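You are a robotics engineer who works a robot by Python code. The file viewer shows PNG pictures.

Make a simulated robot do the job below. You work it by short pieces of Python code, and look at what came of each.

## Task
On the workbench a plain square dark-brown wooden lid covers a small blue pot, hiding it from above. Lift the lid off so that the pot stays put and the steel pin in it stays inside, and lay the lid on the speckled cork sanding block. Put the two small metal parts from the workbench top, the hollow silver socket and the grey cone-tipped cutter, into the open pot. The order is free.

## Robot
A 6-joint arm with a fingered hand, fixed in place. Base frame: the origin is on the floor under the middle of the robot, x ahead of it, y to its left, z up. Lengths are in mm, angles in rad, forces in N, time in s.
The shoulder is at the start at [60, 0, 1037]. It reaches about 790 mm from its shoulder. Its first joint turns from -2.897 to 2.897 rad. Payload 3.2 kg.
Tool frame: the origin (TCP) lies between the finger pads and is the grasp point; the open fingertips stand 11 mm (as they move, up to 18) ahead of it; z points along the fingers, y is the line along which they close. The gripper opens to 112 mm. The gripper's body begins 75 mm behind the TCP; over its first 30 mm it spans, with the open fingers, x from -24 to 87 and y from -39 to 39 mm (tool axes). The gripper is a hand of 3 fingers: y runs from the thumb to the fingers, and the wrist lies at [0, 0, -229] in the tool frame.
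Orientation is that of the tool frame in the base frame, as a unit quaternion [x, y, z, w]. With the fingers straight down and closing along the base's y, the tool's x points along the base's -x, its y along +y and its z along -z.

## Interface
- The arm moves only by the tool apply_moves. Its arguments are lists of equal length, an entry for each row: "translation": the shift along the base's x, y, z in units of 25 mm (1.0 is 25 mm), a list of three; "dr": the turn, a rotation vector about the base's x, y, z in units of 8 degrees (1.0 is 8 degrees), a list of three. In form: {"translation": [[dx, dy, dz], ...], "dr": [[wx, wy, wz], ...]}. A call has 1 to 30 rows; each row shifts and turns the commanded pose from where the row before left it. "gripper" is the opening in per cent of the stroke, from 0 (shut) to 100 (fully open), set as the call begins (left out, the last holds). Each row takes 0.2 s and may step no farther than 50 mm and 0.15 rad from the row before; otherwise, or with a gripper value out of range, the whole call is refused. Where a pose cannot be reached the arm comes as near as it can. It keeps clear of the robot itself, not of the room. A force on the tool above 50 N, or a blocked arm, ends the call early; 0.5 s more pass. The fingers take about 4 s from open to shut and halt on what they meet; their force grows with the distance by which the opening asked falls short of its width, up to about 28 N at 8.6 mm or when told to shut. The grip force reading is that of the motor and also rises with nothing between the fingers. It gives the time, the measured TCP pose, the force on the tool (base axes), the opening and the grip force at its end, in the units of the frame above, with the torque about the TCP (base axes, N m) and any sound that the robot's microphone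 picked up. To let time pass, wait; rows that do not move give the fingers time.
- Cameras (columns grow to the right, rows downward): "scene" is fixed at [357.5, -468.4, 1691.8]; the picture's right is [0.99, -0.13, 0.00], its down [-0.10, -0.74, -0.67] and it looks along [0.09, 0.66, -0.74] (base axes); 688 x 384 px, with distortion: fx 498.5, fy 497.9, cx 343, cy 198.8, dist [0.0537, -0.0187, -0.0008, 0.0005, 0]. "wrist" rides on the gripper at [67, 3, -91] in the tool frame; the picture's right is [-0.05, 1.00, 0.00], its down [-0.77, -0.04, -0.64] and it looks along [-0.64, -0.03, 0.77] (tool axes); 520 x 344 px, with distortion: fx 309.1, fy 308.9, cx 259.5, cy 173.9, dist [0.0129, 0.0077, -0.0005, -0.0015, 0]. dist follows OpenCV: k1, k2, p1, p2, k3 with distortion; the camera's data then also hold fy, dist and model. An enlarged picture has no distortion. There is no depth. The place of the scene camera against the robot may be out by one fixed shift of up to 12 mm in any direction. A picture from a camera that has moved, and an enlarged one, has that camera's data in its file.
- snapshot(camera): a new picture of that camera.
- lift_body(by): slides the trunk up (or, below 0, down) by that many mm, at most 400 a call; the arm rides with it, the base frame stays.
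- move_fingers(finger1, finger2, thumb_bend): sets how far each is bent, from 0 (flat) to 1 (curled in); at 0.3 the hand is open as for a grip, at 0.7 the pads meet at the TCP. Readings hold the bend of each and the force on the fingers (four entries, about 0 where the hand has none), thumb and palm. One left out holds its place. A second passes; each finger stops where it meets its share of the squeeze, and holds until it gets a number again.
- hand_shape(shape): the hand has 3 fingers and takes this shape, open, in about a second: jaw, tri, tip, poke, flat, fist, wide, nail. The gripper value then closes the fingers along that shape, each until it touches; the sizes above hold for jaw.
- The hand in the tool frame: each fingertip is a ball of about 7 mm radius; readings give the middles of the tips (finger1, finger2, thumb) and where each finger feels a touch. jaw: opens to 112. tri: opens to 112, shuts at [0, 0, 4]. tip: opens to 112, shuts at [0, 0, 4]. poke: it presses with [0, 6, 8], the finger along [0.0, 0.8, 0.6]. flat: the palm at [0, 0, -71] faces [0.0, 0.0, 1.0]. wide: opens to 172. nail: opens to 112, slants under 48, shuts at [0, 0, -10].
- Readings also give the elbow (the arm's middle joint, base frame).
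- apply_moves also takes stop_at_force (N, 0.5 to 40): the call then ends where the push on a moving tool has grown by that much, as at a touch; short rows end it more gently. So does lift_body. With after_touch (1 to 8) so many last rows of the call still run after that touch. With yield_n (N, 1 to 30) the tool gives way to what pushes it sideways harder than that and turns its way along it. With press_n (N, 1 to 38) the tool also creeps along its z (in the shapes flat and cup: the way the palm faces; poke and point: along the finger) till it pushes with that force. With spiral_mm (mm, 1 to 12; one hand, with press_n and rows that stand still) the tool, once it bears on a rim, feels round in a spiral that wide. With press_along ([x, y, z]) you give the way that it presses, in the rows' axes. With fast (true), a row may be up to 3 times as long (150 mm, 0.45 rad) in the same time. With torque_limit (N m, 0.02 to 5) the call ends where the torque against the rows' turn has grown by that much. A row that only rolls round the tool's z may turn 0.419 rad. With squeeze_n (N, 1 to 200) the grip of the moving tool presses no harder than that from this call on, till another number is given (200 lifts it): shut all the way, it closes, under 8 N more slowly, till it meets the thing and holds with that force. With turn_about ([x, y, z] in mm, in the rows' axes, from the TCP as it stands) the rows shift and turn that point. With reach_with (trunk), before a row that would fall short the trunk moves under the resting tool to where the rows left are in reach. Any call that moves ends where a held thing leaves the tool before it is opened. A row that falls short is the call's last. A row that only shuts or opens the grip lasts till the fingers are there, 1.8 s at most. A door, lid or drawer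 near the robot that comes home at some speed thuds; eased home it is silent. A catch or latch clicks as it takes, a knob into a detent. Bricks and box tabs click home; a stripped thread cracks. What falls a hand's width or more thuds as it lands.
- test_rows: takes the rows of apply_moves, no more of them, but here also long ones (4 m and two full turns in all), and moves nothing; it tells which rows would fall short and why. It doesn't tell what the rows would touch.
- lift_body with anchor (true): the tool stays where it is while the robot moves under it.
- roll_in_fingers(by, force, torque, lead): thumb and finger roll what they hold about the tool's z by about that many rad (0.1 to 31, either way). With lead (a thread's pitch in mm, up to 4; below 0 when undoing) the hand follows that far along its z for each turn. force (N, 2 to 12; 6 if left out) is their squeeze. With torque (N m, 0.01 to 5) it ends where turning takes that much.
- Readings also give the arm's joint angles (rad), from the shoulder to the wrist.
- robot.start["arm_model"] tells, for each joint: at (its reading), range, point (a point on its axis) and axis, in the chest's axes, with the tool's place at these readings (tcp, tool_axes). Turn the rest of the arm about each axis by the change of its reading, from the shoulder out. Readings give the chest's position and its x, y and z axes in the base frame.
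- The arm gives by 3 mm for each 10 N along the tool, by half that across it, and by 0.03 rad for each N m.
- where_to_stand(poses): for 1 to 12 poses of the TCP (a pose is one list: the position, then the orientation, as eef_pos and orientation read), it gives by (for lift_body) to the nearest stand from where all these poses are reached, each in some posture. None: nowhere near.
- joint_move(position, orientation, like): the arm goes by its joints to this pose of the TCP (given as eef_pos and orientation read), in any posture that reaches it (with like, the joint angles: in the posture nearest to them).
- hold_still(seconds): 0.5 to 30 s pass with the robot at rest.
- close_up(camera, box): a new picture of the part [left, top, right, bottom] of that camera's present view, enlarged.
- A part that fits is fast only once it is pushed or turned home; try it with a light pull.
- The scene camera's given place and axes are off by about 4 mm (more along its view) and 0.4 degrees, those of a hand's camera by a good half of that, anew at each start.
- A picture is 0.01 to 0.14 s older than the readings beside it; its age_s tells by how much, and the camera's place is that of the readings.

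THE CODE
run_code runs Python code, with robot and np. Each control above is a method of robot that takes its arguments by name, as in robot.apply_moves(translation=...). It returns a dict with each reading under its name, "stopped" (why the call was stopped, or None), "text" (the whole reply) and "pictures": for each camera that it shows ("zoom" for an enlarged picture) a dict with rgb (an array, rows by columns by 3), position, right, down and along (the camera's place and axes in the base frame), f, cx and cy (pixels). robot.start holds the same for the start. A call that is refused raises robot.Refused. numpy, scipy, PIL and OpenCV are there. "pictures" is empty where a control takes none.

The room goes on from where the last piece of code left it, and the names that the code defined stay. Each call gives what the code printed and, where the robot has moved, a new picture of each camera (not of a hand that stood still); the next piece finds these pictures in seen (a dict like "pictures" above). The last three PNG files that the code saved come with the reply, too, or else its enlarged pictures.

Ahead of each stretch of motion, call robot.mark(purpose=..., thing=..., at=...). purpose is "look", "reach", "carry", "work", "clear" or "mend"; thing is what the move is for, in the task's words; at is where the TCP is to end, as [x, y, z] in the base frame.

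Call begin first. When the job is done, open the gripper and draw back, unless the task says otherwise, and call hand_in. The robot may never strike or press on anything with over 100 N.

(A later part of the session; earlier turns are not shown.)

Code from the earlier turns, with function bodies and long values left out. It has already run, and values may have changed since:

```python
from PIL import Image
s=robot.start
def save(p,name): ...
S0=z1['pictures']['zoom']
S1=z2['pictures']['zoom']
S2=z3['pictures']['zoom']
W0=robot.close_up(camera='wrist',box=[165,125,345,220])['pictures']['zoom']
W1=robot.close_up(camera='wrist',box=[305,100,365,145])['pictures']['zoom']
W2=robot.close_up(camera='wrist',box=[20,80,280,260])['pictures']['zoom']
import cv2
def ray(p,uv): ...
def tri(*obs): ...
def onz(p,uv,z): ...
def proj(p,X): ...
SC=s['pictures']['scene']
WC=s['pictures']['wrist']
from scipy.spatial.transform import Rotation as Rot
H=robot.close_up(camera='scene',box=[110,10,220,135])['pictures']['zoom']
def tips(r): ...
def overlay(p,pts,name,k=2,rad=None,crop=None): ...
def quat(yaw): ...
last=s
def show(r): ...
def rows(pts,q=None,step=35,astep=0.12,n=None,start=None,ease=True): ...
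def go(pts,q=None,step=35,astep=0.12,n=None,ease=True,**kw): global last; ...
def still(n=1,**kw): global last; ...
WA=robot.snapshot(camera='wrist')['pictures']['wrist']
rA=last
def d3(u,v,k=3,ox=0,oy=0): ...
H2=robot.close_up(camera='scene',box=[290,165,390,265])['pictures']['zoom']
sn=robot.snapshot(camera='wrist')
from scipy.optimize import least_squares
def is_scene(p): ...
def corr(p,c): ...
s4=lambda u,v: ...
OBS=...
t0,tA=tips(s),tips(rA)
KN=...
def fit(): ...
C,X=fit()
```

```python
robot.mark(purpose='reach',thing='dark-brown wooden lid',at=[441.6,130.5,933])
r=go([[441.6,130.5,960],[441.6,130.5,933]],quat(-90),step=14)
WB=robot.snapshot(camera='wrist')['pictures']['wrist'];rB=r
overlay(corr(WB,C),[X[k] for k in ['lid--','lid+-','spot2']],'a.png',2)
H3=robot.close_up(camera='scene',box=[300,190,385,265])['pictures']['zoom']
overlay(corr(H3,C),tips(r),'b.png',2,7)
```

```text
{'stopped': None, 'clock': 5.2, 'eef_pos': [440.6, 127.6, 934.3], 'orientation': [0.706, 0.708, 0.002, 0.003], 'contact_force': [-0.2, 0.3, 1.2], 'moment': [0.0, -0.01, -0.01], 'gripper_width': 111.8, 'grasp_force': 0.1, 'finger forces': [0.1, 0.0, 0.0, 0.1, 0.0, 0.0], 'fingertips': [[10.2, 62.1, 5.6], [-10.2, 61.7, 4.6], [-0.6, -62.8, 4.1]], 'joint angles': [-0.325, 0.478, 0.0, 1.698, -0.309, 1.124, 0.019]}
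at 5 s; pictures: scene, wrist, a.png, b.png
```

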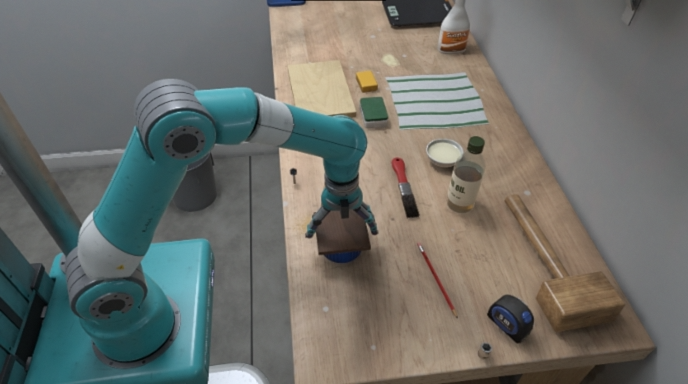

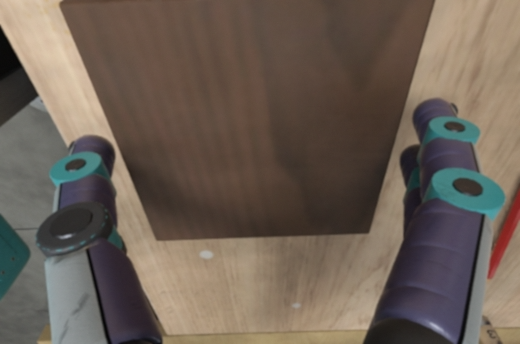

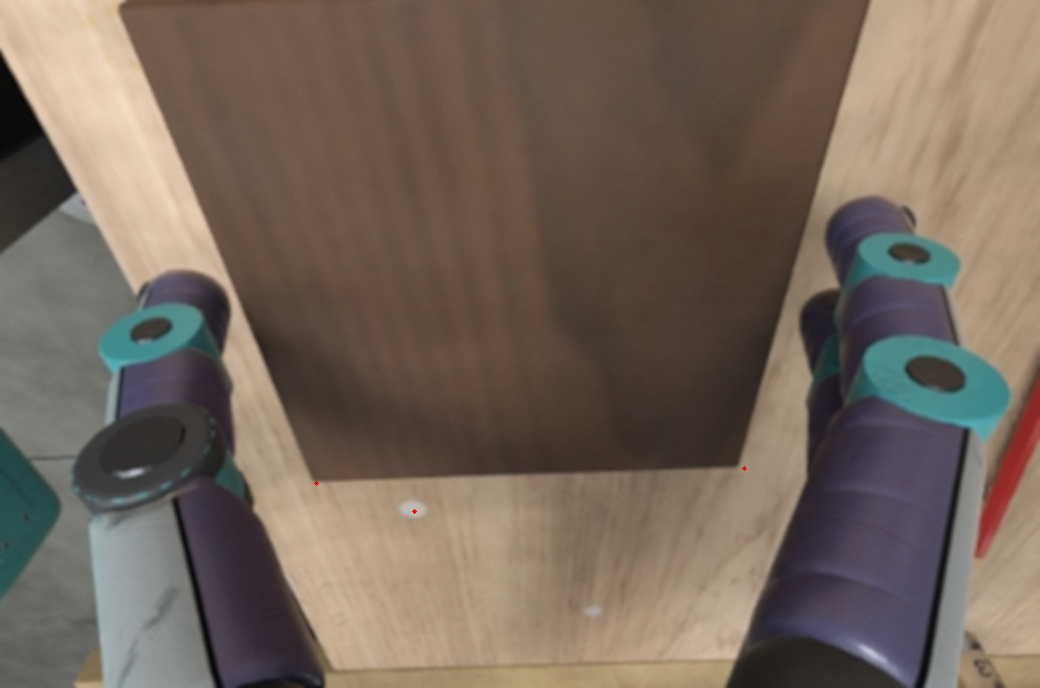

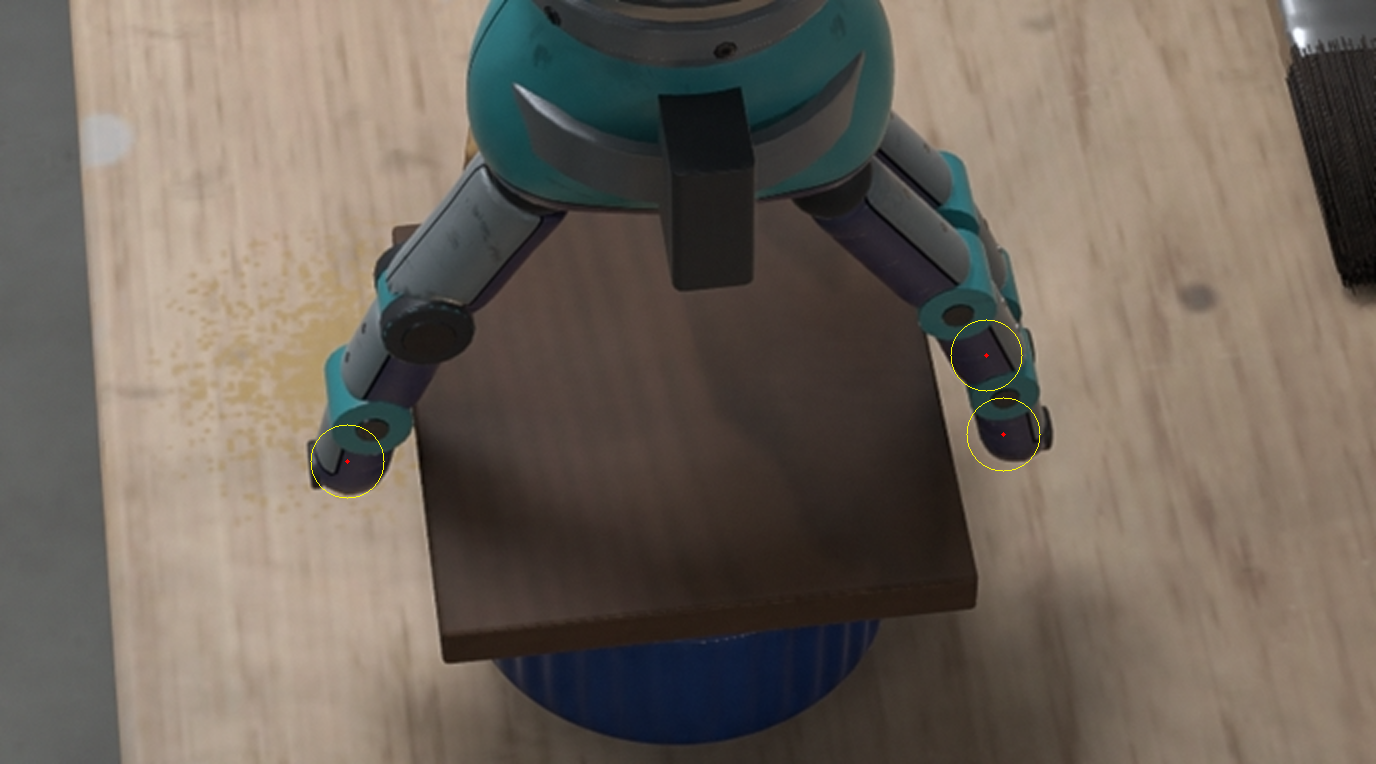

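```python
Rc=Rot.from_quat(quat(-90))*Rot.from_quat(rA['orientation']).inv()*Rot.from_quat(quat(-90.3))
cmd={'eef_pos':np.array([441.8,128.2,935.2]),'orientation':Rc.as_quat()}
def go(pts,q=None,step=35,astep=0.12,n=None,ease=True,pad=0,**kw):
    global last,cmd
    a=rows(pts,q,step,astep,n,start=cmd,ease=ease)
    a['translation']+=[[0,0,0]]*pad;a['dr']+=[[0,0,0]]*pad
    last=robot.apply_moves(**a,**kw);show(last)
    if last['stopped']: cmd={'eef_pos':np.array(last['eef_pos']),'orientation':last['orientation']};print(last['text'])
    else: cmd={'eef_pos':np.array(pts[-1],float),'orientation':cmd['orientation'] if q is None else q}
    return last
robot.mark(purpose='reach',thing='dark-brown wooden lid',at=[441.8,130.7,933.5])
r=go([[441.8,130.7,933.5]],quat(-90.2),n=1,pad=6,gripper=0,squeeze_n=10)
print(r['text'])
H3=robot.close_up(camera='scene',box=[300,190,385,265])['pictures']['zoom']
overlay(corr(H3,C),tips(r),'b.png',2,7)
```

```text
{'stopped': None, 'clock': 6.7, 'eef_pos': [439.3, 130.8, 933.7], 'orientation': [0.71, 0.705, -0.001, -0.001], 'contact_force': [-0.3, -0.3, -0.4], 'moment': [-0.02, 0.01, 0.01], 'gripper_width': 97.6, 'grasp_force': 9.5, 'finger forces': [4.5, 4.5, 0.0, 0.1, 9.1, 0.0], 'fingertips': [[10.6, 54.2, 5.0], [-10.6, 54.9, 5.5], [0.0, -55.3, 4.3]], 'joint angles': [-0.33, 0.489, 0.0, 1.686, -0.307, 1.134, 0.028]}
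clock: 6.7
eef_pos: [439.3, 130.8, 933.7]
orientation: [0.71, 0.705, -0.001, -0.001]
contact_force: [-0.3, -0.3, -0.4]
mean force: [0.0, -0.07, 0.29]
moment: [-0.02, 0.01, 0.01]
gripper_width: 97.6
grasp_force: 9.5
shape: jaw
bend: [0.36, 0.36, 0.35]
finger forces: [4.5, 4.5, 0.0, 0.1, 9.1, 0.0]
fingertips: [[10.6, 54.2, 5.0], [-10.6, 54.9, 5.5], [0.0, -55.3, 4.3]]
touch: [[10.4, 49.6, 5.0], [-10.9, 50.8, 5.1], [-0.1, -50.4, -0.1]]
joint angles: [-0.33, 0.489, 0.0, 1.686, -0.307, 1.134, 0.028]
elbow: [219.4, 55.9, 1282.2]
joints allow a turn about the tool's z of: [2.967, -2.967]
trunk travel left (down, up): [-520.0, 70.0]
chest position: [0.2, -0.4, 1036.6]
chest axes: [[1.0, 0.0, 0.0], [0.0, 1.0, -0.0001], [0.0, 0.0001, 1.0]]
at 7 s; pictures: scene, wrist, b.png
```

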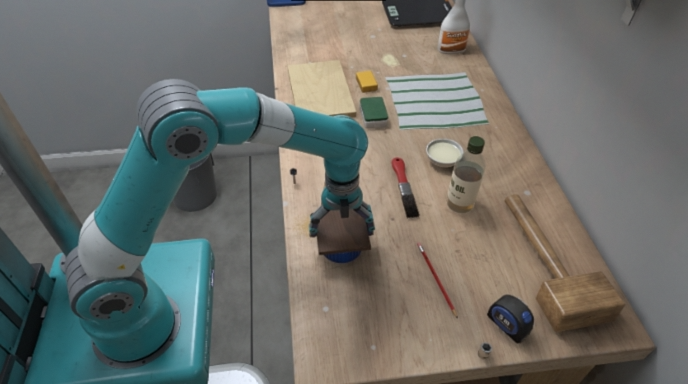

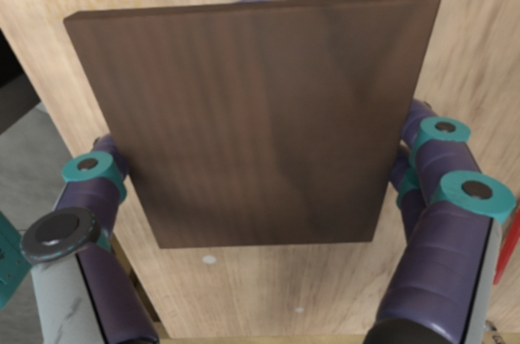

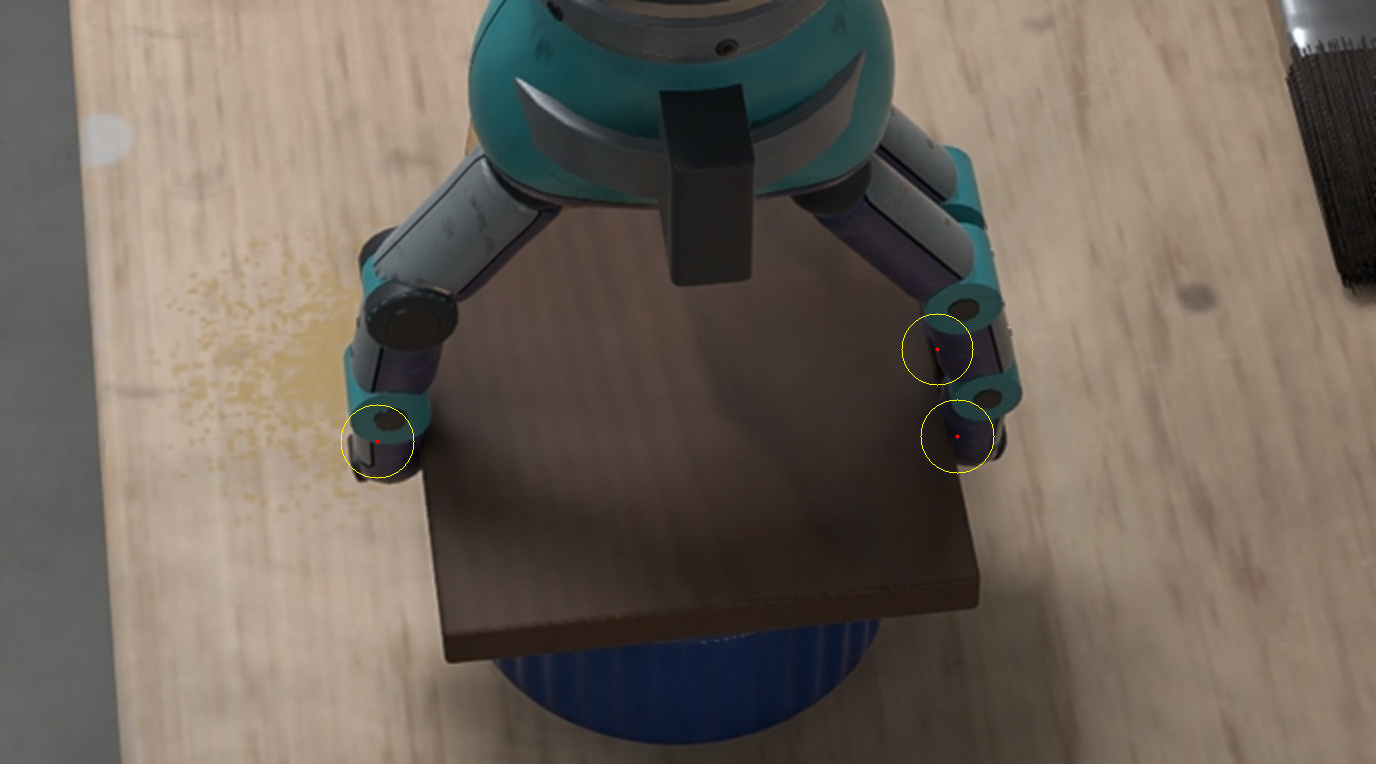

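```python
robot.mark(purpose='carry',thing='dark-brown wooden lid',at=[451.5,267.7,913])
r=go([[441.8,130.7,968]],n=5)
H3=robot.close_up(camera='scene',box=[295,165,390,270])['pictures']['zoom']
save(H3,'b.png')
```

```text
{'stopped': None, 'clock': 8.1, 'eef_pos': [440.9, 130.8, 967.3], 'orientation': [0.71, 0.705, 0.0, -0.001], 'contact_force': [-0.1, -0.3, 0.3], 'moment': [0.01, 0.03, 0.02], 'gripper_width': 97.7, 'grasp_force': 10.2, 'finger forces': [4.5, 4.6, 0.0, 0.0, 9.2, 0.1], 'fingertips': [[10.6, 54.2, 5.0], [-10.6, 54.9, 5.5], [0.0, -55.3, 4.3]], 'joint angles': [-0.33, 0.44, 0.0, 1.627, -0.351, 1.269, -0.017]}
at 8 s; pictures: scene, wrist, b.png
```

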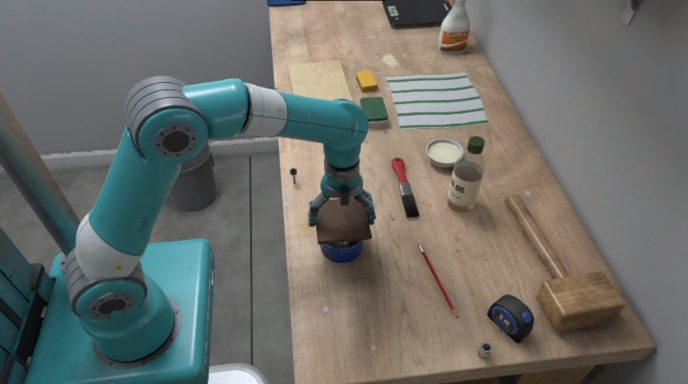

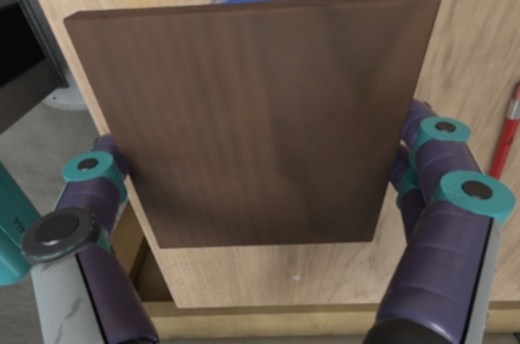

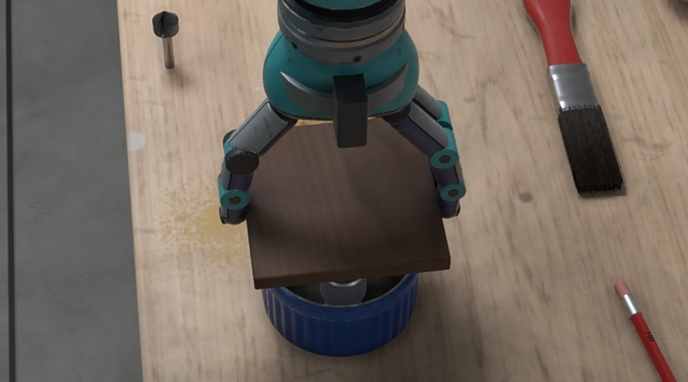

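```python
r=go([[451.8,267.7,962],[451.8,267.7,922]],quat(-102.6),step=24)
H3=robot.close_up(camera='scene',box=[290,150,390,270])['pictures']['zoom']
save(H3,'b.png')
P1=robot.close_up(camera='scene',box=[315,215,370,268])['pictures']['zoom']
overlay(P1,[],'a.png',2)
```

```text
{'stopped': None, 'clock': 10.3, 'eef_pos': [451.1, 266.3, 922.7], 'orientation': [0.781, 0.625, -0.001, 0.0], 'contact_force': [-0.5, 0.2, -0.8], 'moment': [-0.03, -0.02, 0.03], 'gripper_width': 97.7, 'grasp_force': 9.9, 'finger forces': [4.5, 4.7, 0.1, 0.1, 9.1, 0.1], 'fingertips': [[10.6, 54.2, 5.0], [-10.6, 54.9, 5.5], [0.0, -55.3, 4.3]], 'joint angles': [-0.599, 0.733, 0.0, 1.283, -0.374, 1.33, 0.447]}
at 10 s; pictures: scene, wrist, b.png, a.png
```

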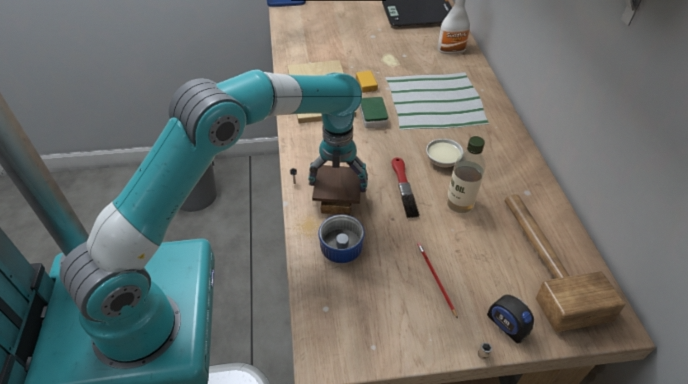

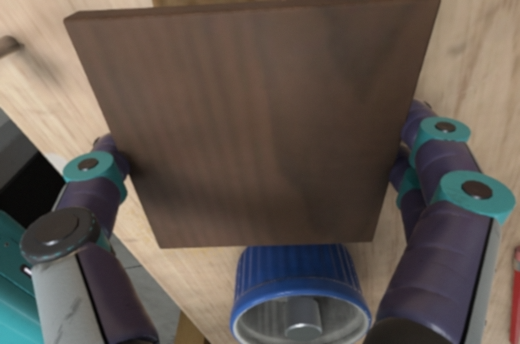

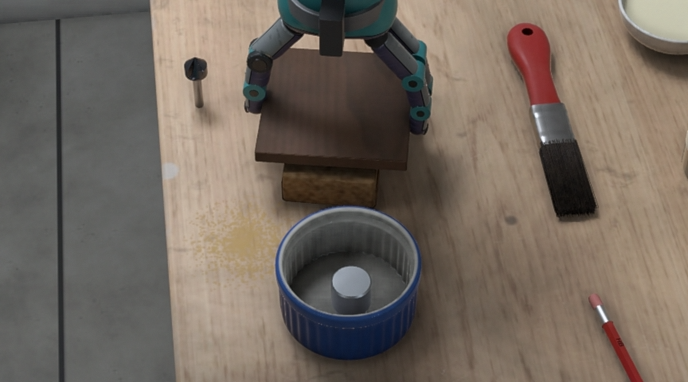

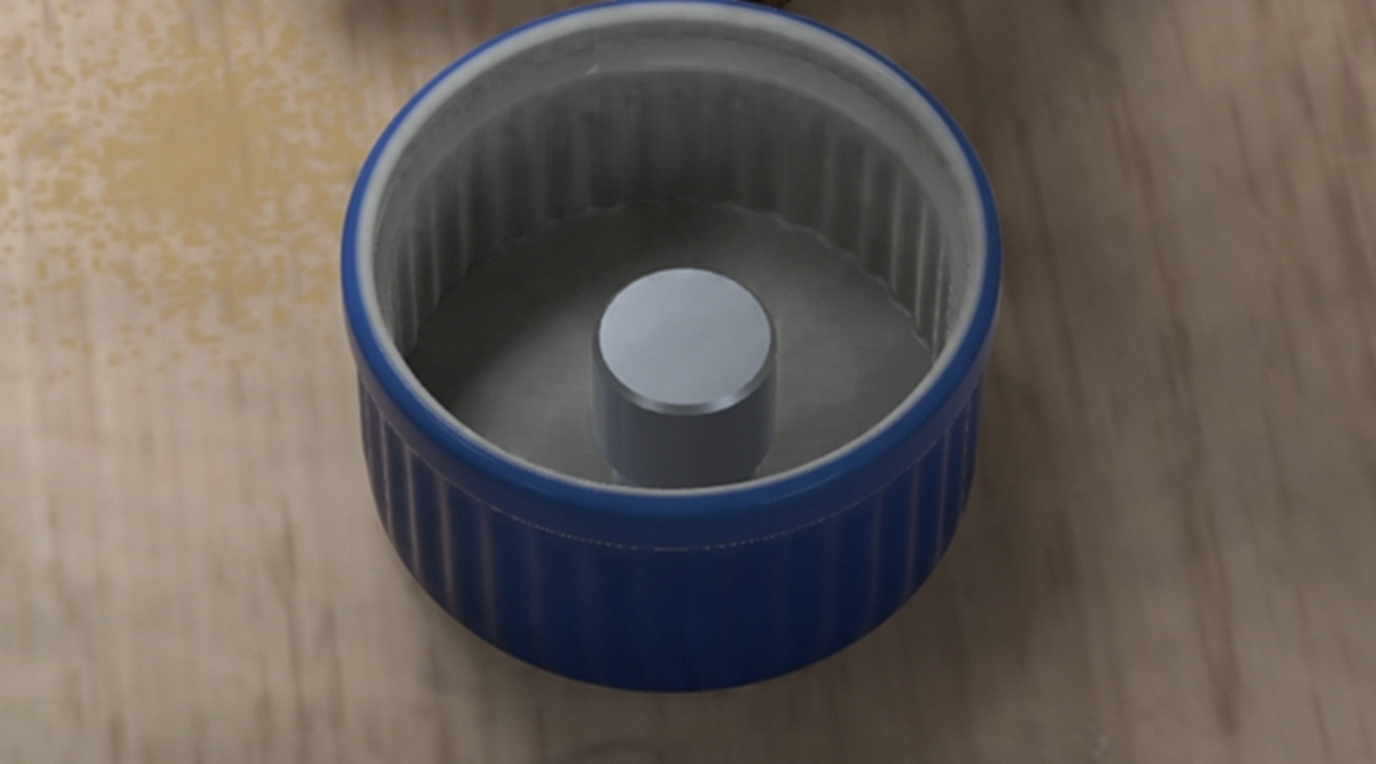

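```python
WC2=robot.snapshot(camera='wrist')['pictures']['wrist']
WP=robot.close_up(camera='wrist',box=[215,235,385,344])['pictures']['zoom']
r=go([[451.8,268.2,910]],n=6,ease=False,stop_at_force=2.5)
H3=robot.close_up(camera='scene',box=[300,160,375,220])['pictures']['zoom']
save(H3,'b.png')
```

```text
{'stopped': "stopped in row 5: the force on the tool changed by as much as was asked; the commanded pose now lies on the row's line, as far along as the tool got", 'clock': 11.8, 'eef_pos': [451.7, 268.5, 916.1], 'orientation': [0.78, 0.626, 0.0, 0.001], 'contact_force': [0.2, -0.3, 0.8], 'moment': [0.0, 0.0, 0.03], 'gripper_width': 97.3, 'grasp_force': 10.5, 'finger forces': [4.6, 4.7, 0.0, 0.0, 9.0, 0.0], 'fingertips': [[10.6, 54.2, 5.0], [-10.6, 54.9, 5.5], [0.0, -55.3, 4.3]], 'joint angles': [-0.604, 0.747, 0.0, 1.286, -0.367, 1.309, 0.456]}
clock: 11.8
eef_pos: [451.7, 268.5, 916.1]
orientation: [0.78, 0.626, 0.0, 0.001]
contact_force: [0.2, -0.3, 0.8]
moment: [0.0, 0.0, 0.03]
gripper_width: 97.3
grasp_force: 10.5
shape: jaw
bend: [0.36, 0.36, 0.35]
finger forces: [4.6, 4.7, 0.0, 0.0, 9.0, 0.0]
fingertips: [[10.6, 54.2, 5.0], [-10.6, 54.9, 5.5], [0.0, -55.3, 4.3]]
touch: [[10.5, 49.8, 5.0], [-10.0, 50.5, 5.2], [-0.6, -50.3, -0.4]]
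joint angles: [-0.604, 0.747, 0.0, 1.286, -0.367, 1.309, 0.456]
elbow: [243.9, 128.4, 1230.1]
joints allow a turn about the tool's z of: [2.443, -3.316]
trunk travel left (down, up): [-520.0, 70.0]
chest position: [0.1, -0.4, 1036.6]
chest axes: [[1.0, 0.0, 0.0001], [0.0, 1.0, -0.0001], [-0.0001, 0.0001, 1.0]]
stopped in row 5: the force on the tool changed by as much as was asked; the commanded pose now lies on the row's line, as far along as the tool got
at 12 s; pictures: scene, wrist, b.png
```

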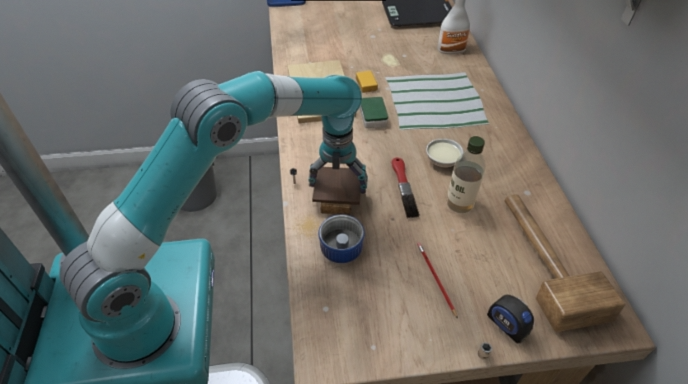

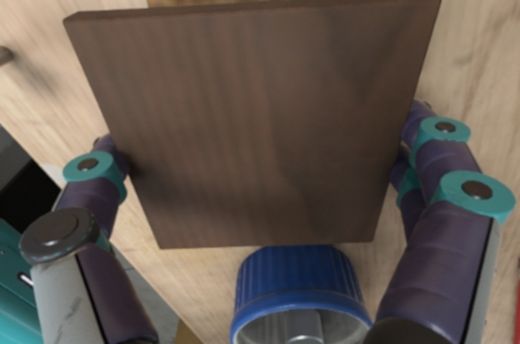

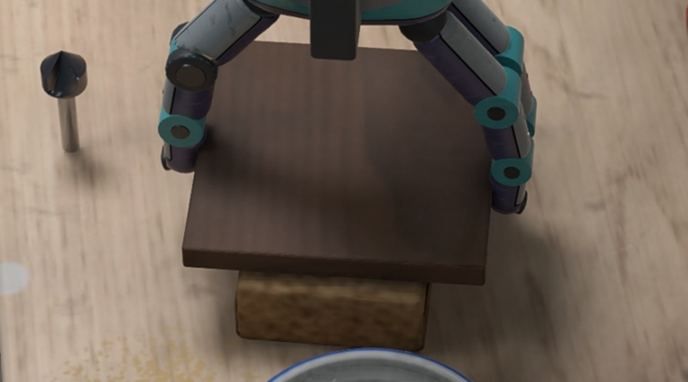

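```python
cmd={'eef_pos':np.array([451.8,268,915.7]),'orientation':quat(-102.6)}
robot.mark(purpose='clear',thing='dark-brown wooden lid',at=[451.8,268,975])
r=go([cmd['eef_pos']],n=1,gripper=100)
if r['gripper_width']>108:
    r=go([[451.8,268,975]],n=5)
WD=robot.snapshot(camera='wrist')['pictures']['wrist'];rD=r
def circ(c,rad,z,n=36): return [[c[0]+rad*np.cos(a),c[1]+rad*np.sin(a),z] for a in np.linspace(0,2*np.pi,n,endpoint=False)]
def fitc(P):
    P=np.array(P)[:,:2];A=np.c_[2*P,np.ones(len(P))];v=np.linalg.lstsq(A,(P**2).sum(1),rcond=None)[0];return v[:2],round(float(np.sqrt(v[2]+v[:2]@v[:2])),1)
P1c=corr(P1,C)
print('rim',fitc([onz(P1c,d3(u,v,2),926) for u,v in [(357,250),(983,250),(670,492),(670,3),(445,423),(900,413),(450,75),(890,80)]]))
print('floor',fitc([onz(P1c,d3(u,v,2),883) for u,v in [(412,347),(480,264),(670,198),(830,243),(930,352)]]))
overlay(corr(WD,C),[],'a.png',3)
```

```text
{'stopped': None, 'clock': 12.9, 'eef_pos': [451.6, 268.6, 915.7], 'orientation': [0.78, 0.626, 0.0, 0.001], 'contact_force': [0.1, -0.1, 0.8], 'moment': [0.02, 0.0, 0.01], 'gripper_width': 112.0, 'grasp_force': 0.1, 'finger forces': [0.1, 0.0, 0.0, 0.1, 0.0, 0.0], 'fingertips': [[9.7, 62.2, 4.8], [-9.5, 63.2, 5.4], [0.4, -63.7, 3.9]], 'joint angles': [-0.604, 0.747, 0.0, 1.286, -0.367, 1.309, 0.456]}
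{'stopped': None, 'clock': 14.2, 'eef_pos': [451.0, 268.7, 975.2], 'orientation': [0.78, 0.626, 0.0, 0.0], 'contact_force': [0.0, -0.5, 0.5], 'moment': [0.01, 0.02, 0.02], 'gripper_width': 112.0, 'grasp_force': 0.0, 'finger forces': [0.1, 0.0, 0.1, 0.1, 0.1, 0.0], 'fingertips': [[9.7, 62.2, 4.8], [-9.5, 63.2, 5.4], [0.4, -63.7, 3.9]], 'joint angles': [-0.602, 0.686, 0.0, 1.164, -0.45, 1.536, 0.37]}
rim (array([440.9, 130.5]), 42.3)
floor (array([441.7, 133.8]), 38.2)
at 14 s; pictures: scene, wrist, a.png
```

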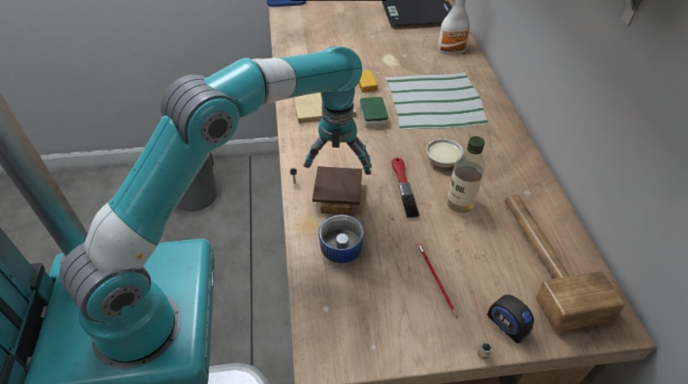

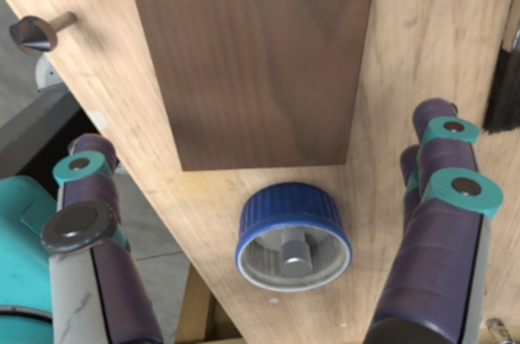

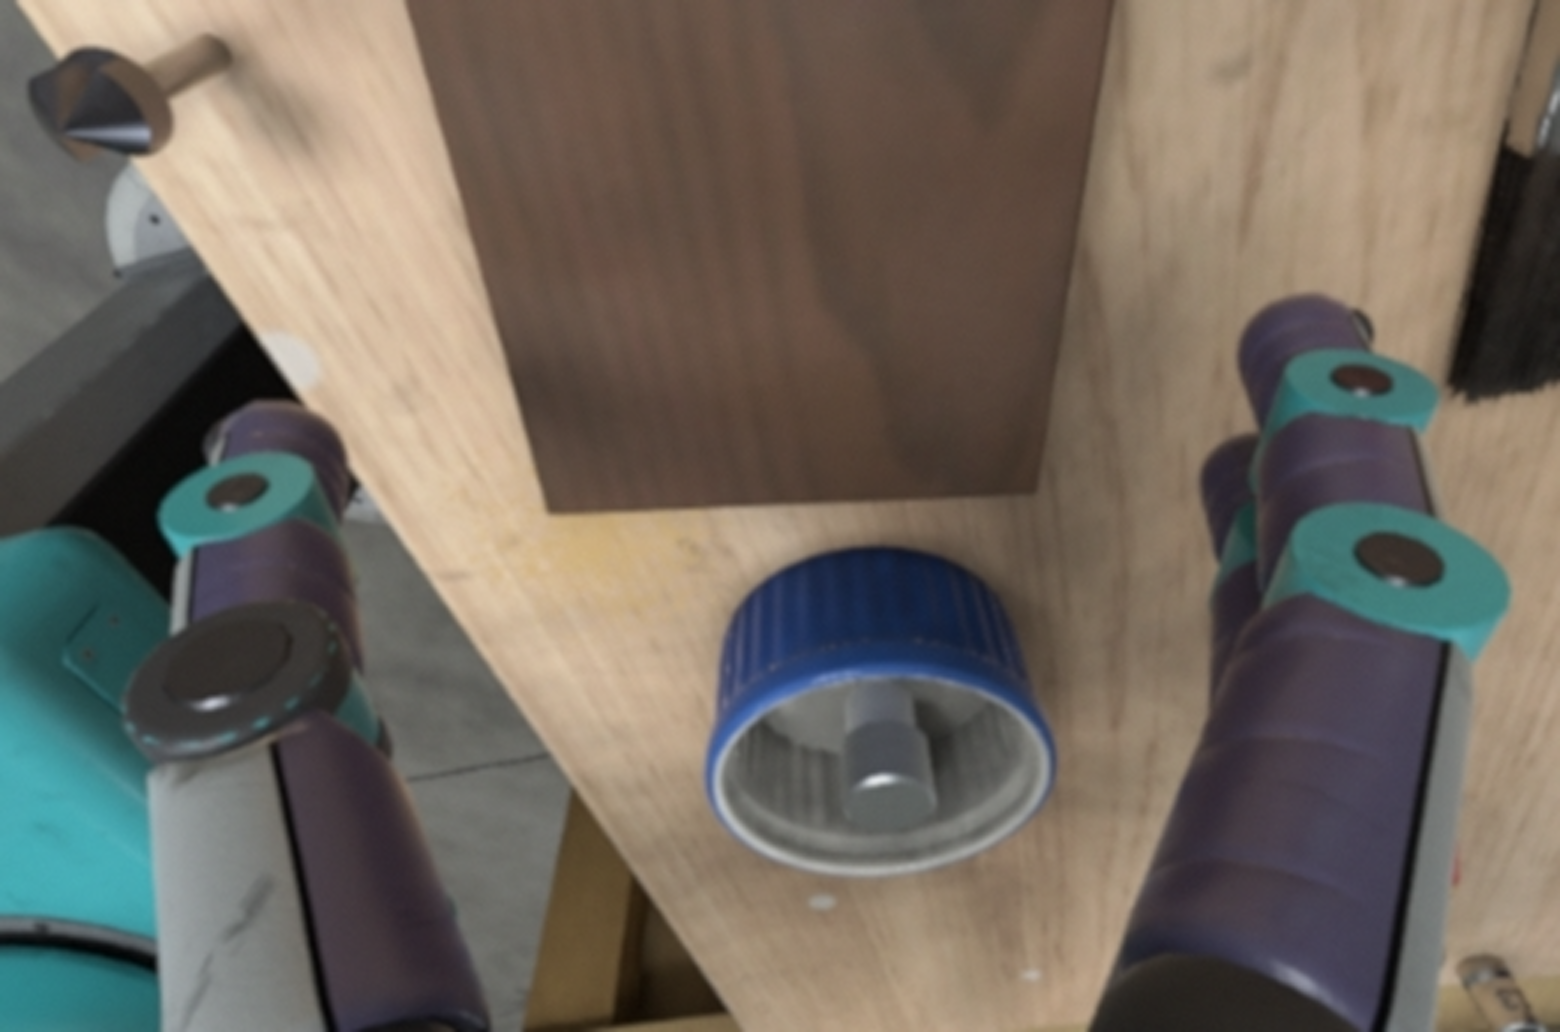

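```python
WDc=robot.close_up(camera='wrist',box=[0,0,90,65])['pictures']['zoom']
WDp=robot.close_up(camera='wrist',box=[225,175,365,300])['pictures']['zoom']
WDs=robot.close_up(camera='wrist',box=[460,304,520,344])['pictures']['zoom']
OBS['cut tip'].append((WD,d3(66,129)));OBS['cut base'].append((WD,d3(212,55)))
OBS['spot2']+= [(WD,d3(822,902)),(WB,d3(412,509,2))]
OBS['knot'].append((WD,d3(1230,560))) if False else None
OBS['lid--'].append((WB,d3(316,480,2)));OBS['lid+-'].append((WB,d3(740,466,2)))
OBS['pin']=[(P1,d3(685,336,2)),(WD,d3(889,804))]
OBS['sock base']=[(S1,(332,228)),(WD,d3(1483,975))]
C,X=fit()
overlay(corr(WDc,C),[X['cut tip'],X['cut base']]+circ(X['cut tip'],8.25,920,18)+circ(X['cut tip'],8.25,911.5,18),'a.png',2)
overlay(corr(WDp,C),circ([441,130.5],42.3,926)+circ(X['pin'],12,X['pin'][2],18)+circ([441,130.5],38,886,18),'b.png',2)
overlay(corr(WDs,C),circ(X['sock base'],8.5,880,18),'c.png',2)
```

```text
cost 15.076009140130077 [7.69, -2.17, -0.65, 0.04, -0.14, -0.44, -0.11, 1.11, -0.2, 0.15, 0.04, -0.06]
lid-- [391.7  80.5 934.4]
lid+- [490.4  80.7 934.4]
lid-+ [391.  179.7 934.2]
lid++ [490.1 179.6 934.3]
lid--b [391.4  80.1 926.4]
blk-- [408.3 220.7 905.6]
blk-+ [432.6 326.5 905.6]
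blk++ [492.  313.9 905.6]
blk+- [469.  207.3 905.5]
knot [556.5 186.4 879.4]
hole [598.6 347.3 895.1]
cut tip [358.4 317.8 927.1]
cut base [357.6 317.7 879.6]
spot [410.7 291.9 879.3]
spot2 [394.2  -7.7 879.3]
corner [ 330.7 -146.6  879.2]
pin [440.8 115.6 923.7]
sock base [ 651.  -129.4  883.9]
at 14 s; pictures: a.png, b.png, c.png
```

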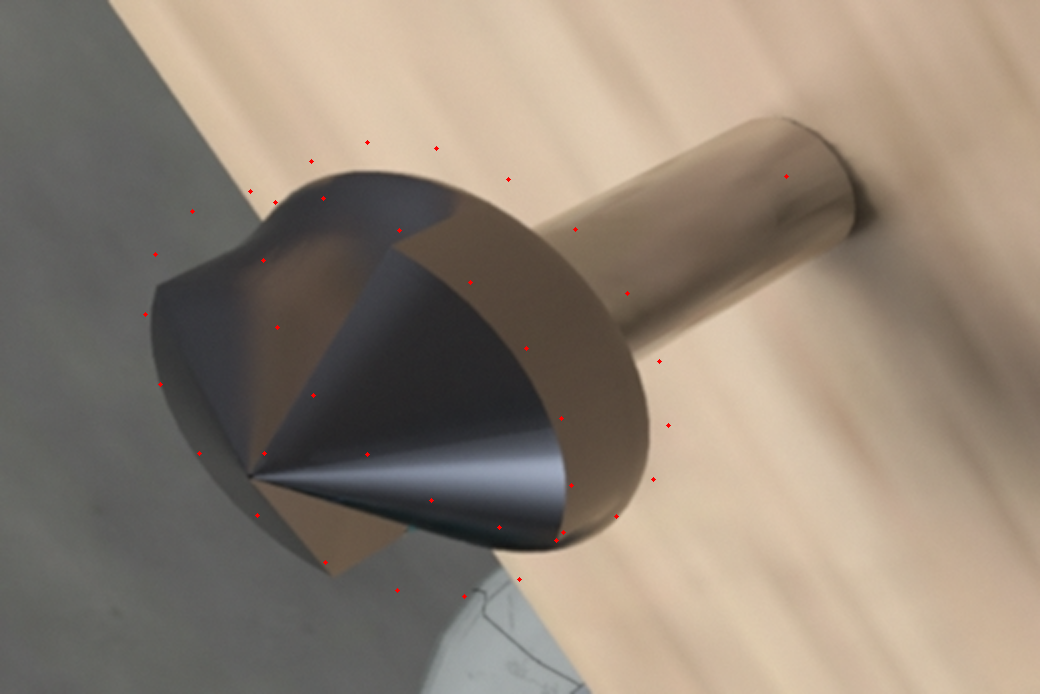

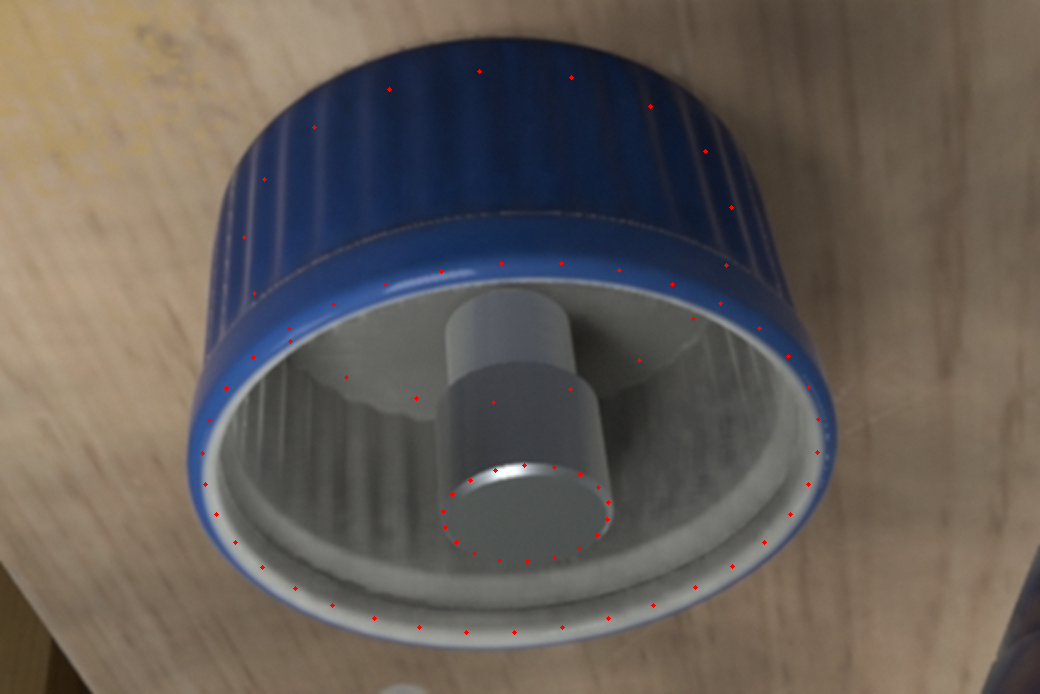

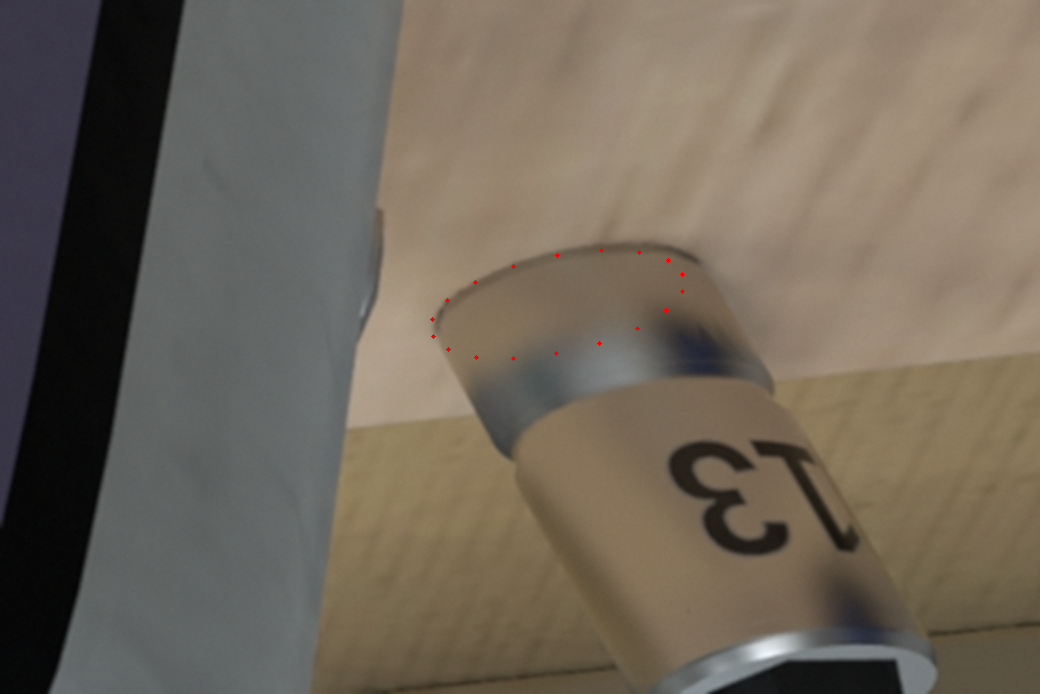

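```python
robot.mark(purpose='reach',thing='grey cone-tipped cutter',at=[357,317.8,919])
r=go([[357,317.8,975],[357,317.8,948]],quat(-90),n=12,gripper=32)
WE=robot.snapshot(camera='wrist')['pictures']['wrist'];rE=r
overlay(corr(WE,C),list(tips(r))+[X['cut tip'],X['cut base']],'a.png',3,7,crop=(130,0,400,250))
H4=robot.close_up(camera='scene',box=[260,125,325,190])['pictures']['zoom']
overlay(corr(H4,C),list(tips(r))+[X['cut tip']],'b.png',2,7)
```

```text
{'stopped': None, 'clock': 16.9, 'eef_pos': [354.9, 317.8, 948.5], 'orientation': [0.708, 0.706, 0.0, 0.0], 'contact_force': [0.2, 0.1, 0.5], 'moment': [0.01, 0.06, 0.02], 'gripper_width': 36.0, 'grasp_force': 0.1, 'finger forces': [0.0, 0.0, 0.1, 0.0, 0.0, 0.0], 'fingertips': [[10.1, 23.6, 3.8], [-9.8, 23.9, 4.8], [-0.3, -26.3, 3.9]], 'joint angles': [-0.822, 0.562, 0.0, 1.496, -0.353, 1.274, 0.469]}
at 17 s; pictures: scene, wrist, a.png, b.png
```

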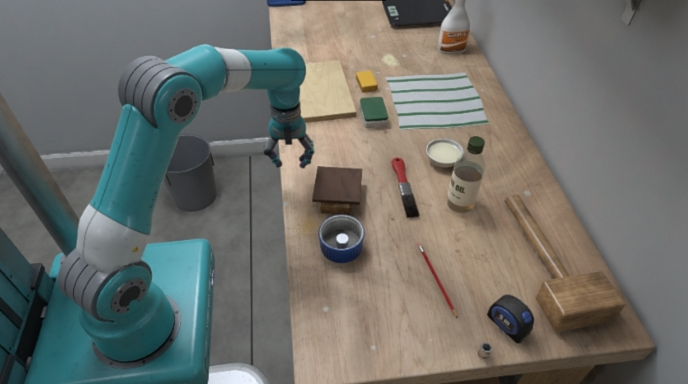

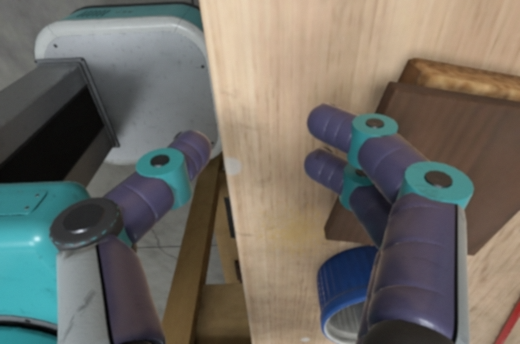

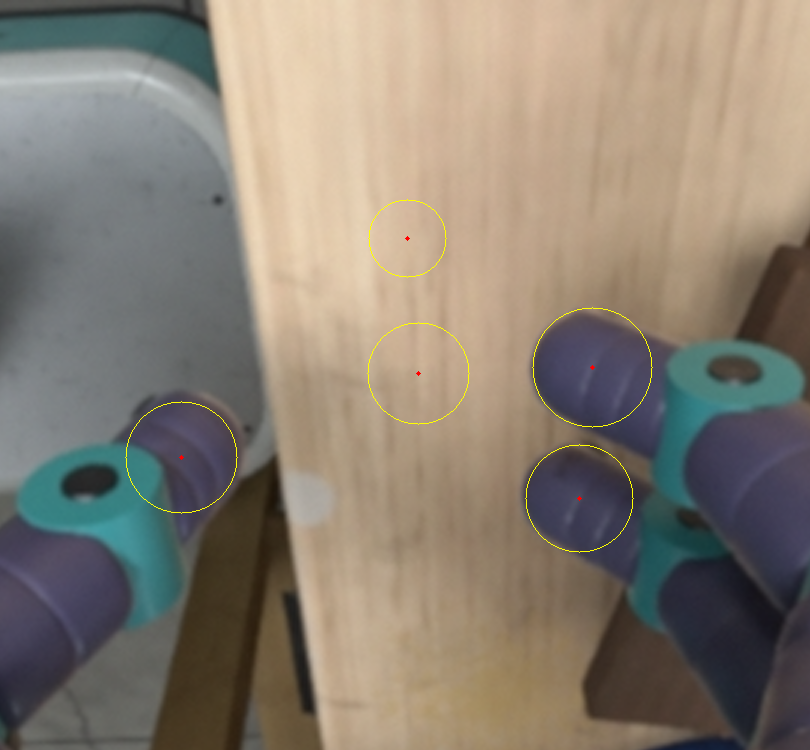

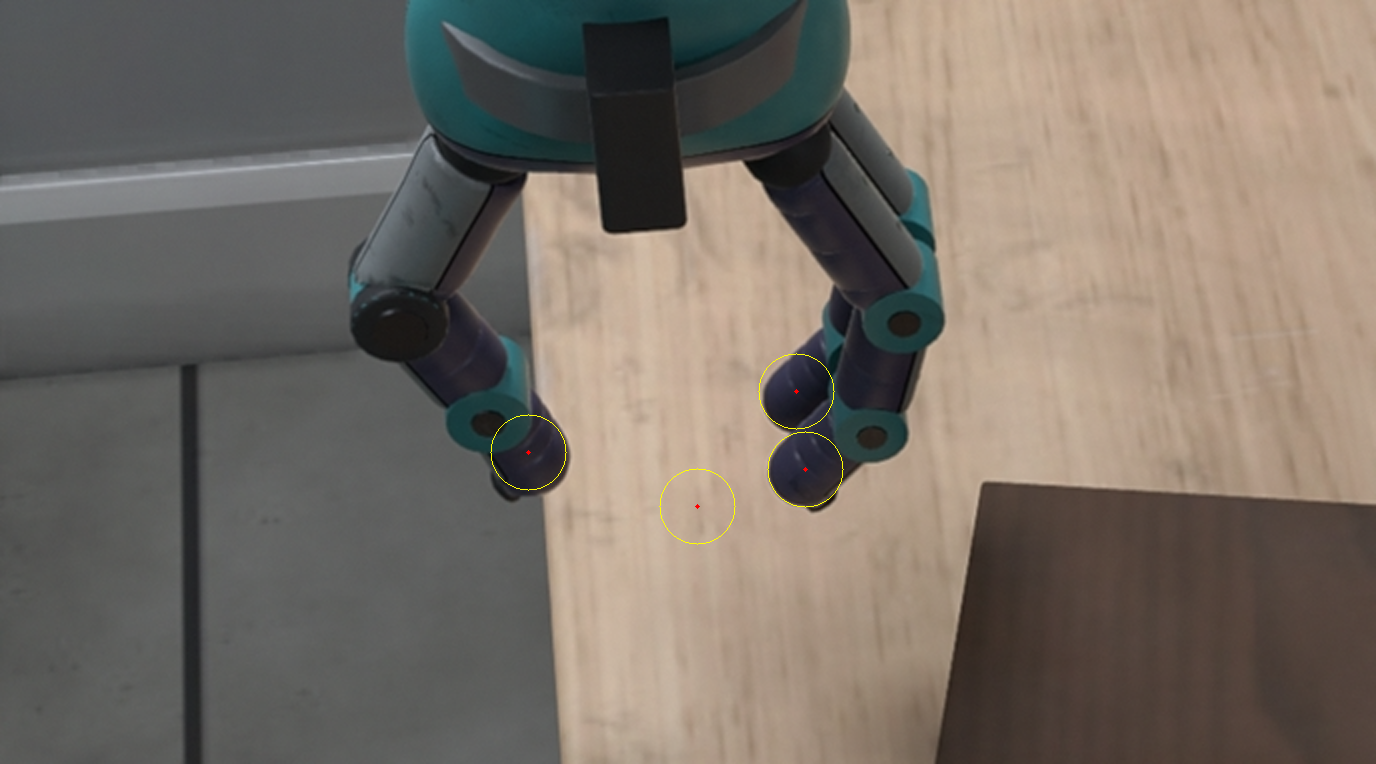

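```python
print(r['text'])
SE=robot.snapshot(camera='scene')['pictures']['scene']
overlay(SE,[],'a.png',2)
overlay(WE,[],'b.png',3)
d=np.abs(cv2.GaussianBlur(SE['rgb'].astype(float),(3,3),0)-cv2.GaussianBlur(SC['rgb'].astype(float),(3,3),0)).max(2)
Image.fromarray(np.clip(d*6,0,255).astype(np.uint8)).resize((1376,768)).save('c.png')
```

```text
clock: 16.9
eef_pos: [354.9, 317.8, 948.5]
orientation: [0.708, 0.706, 0.0, 0.0]
contact_force: [0.2, 0.1, 0.5]
moment: [0.01, 0.06, 0.02]
gripper_width: 36.0
grasp_force: 0.1
shape: jaw
bend: [0.57, 0.58, 0.57]
finger forces: [0.0, 0.0, 0.1, 0.0, 0.0, 0.0]
fingertips: [[10.1, 23.6, 3.8], [-9.8, 23.9, 4.8], [-0.3, -26.3, 3.9]]
joint angles: [-0.822, 0.562, 0.0, 1.496, -0.353, 1.274, 0.469]
elbow: [186.0, 138.0, 1268.5]
joints allow a turn about the tool's z of: [2.443, -3.491]
trunk travel left (down, up): [-520.0, 70.0]
chest position: [0.2, -0.4, 1036.6]
chest axes: [[1.0, 0.0, 0.0], [0.0, 1.0, -0.0001], [0.0, 0.0001, 1.0]]
at 17 s; pictures: a.png, b.png, c.png
```

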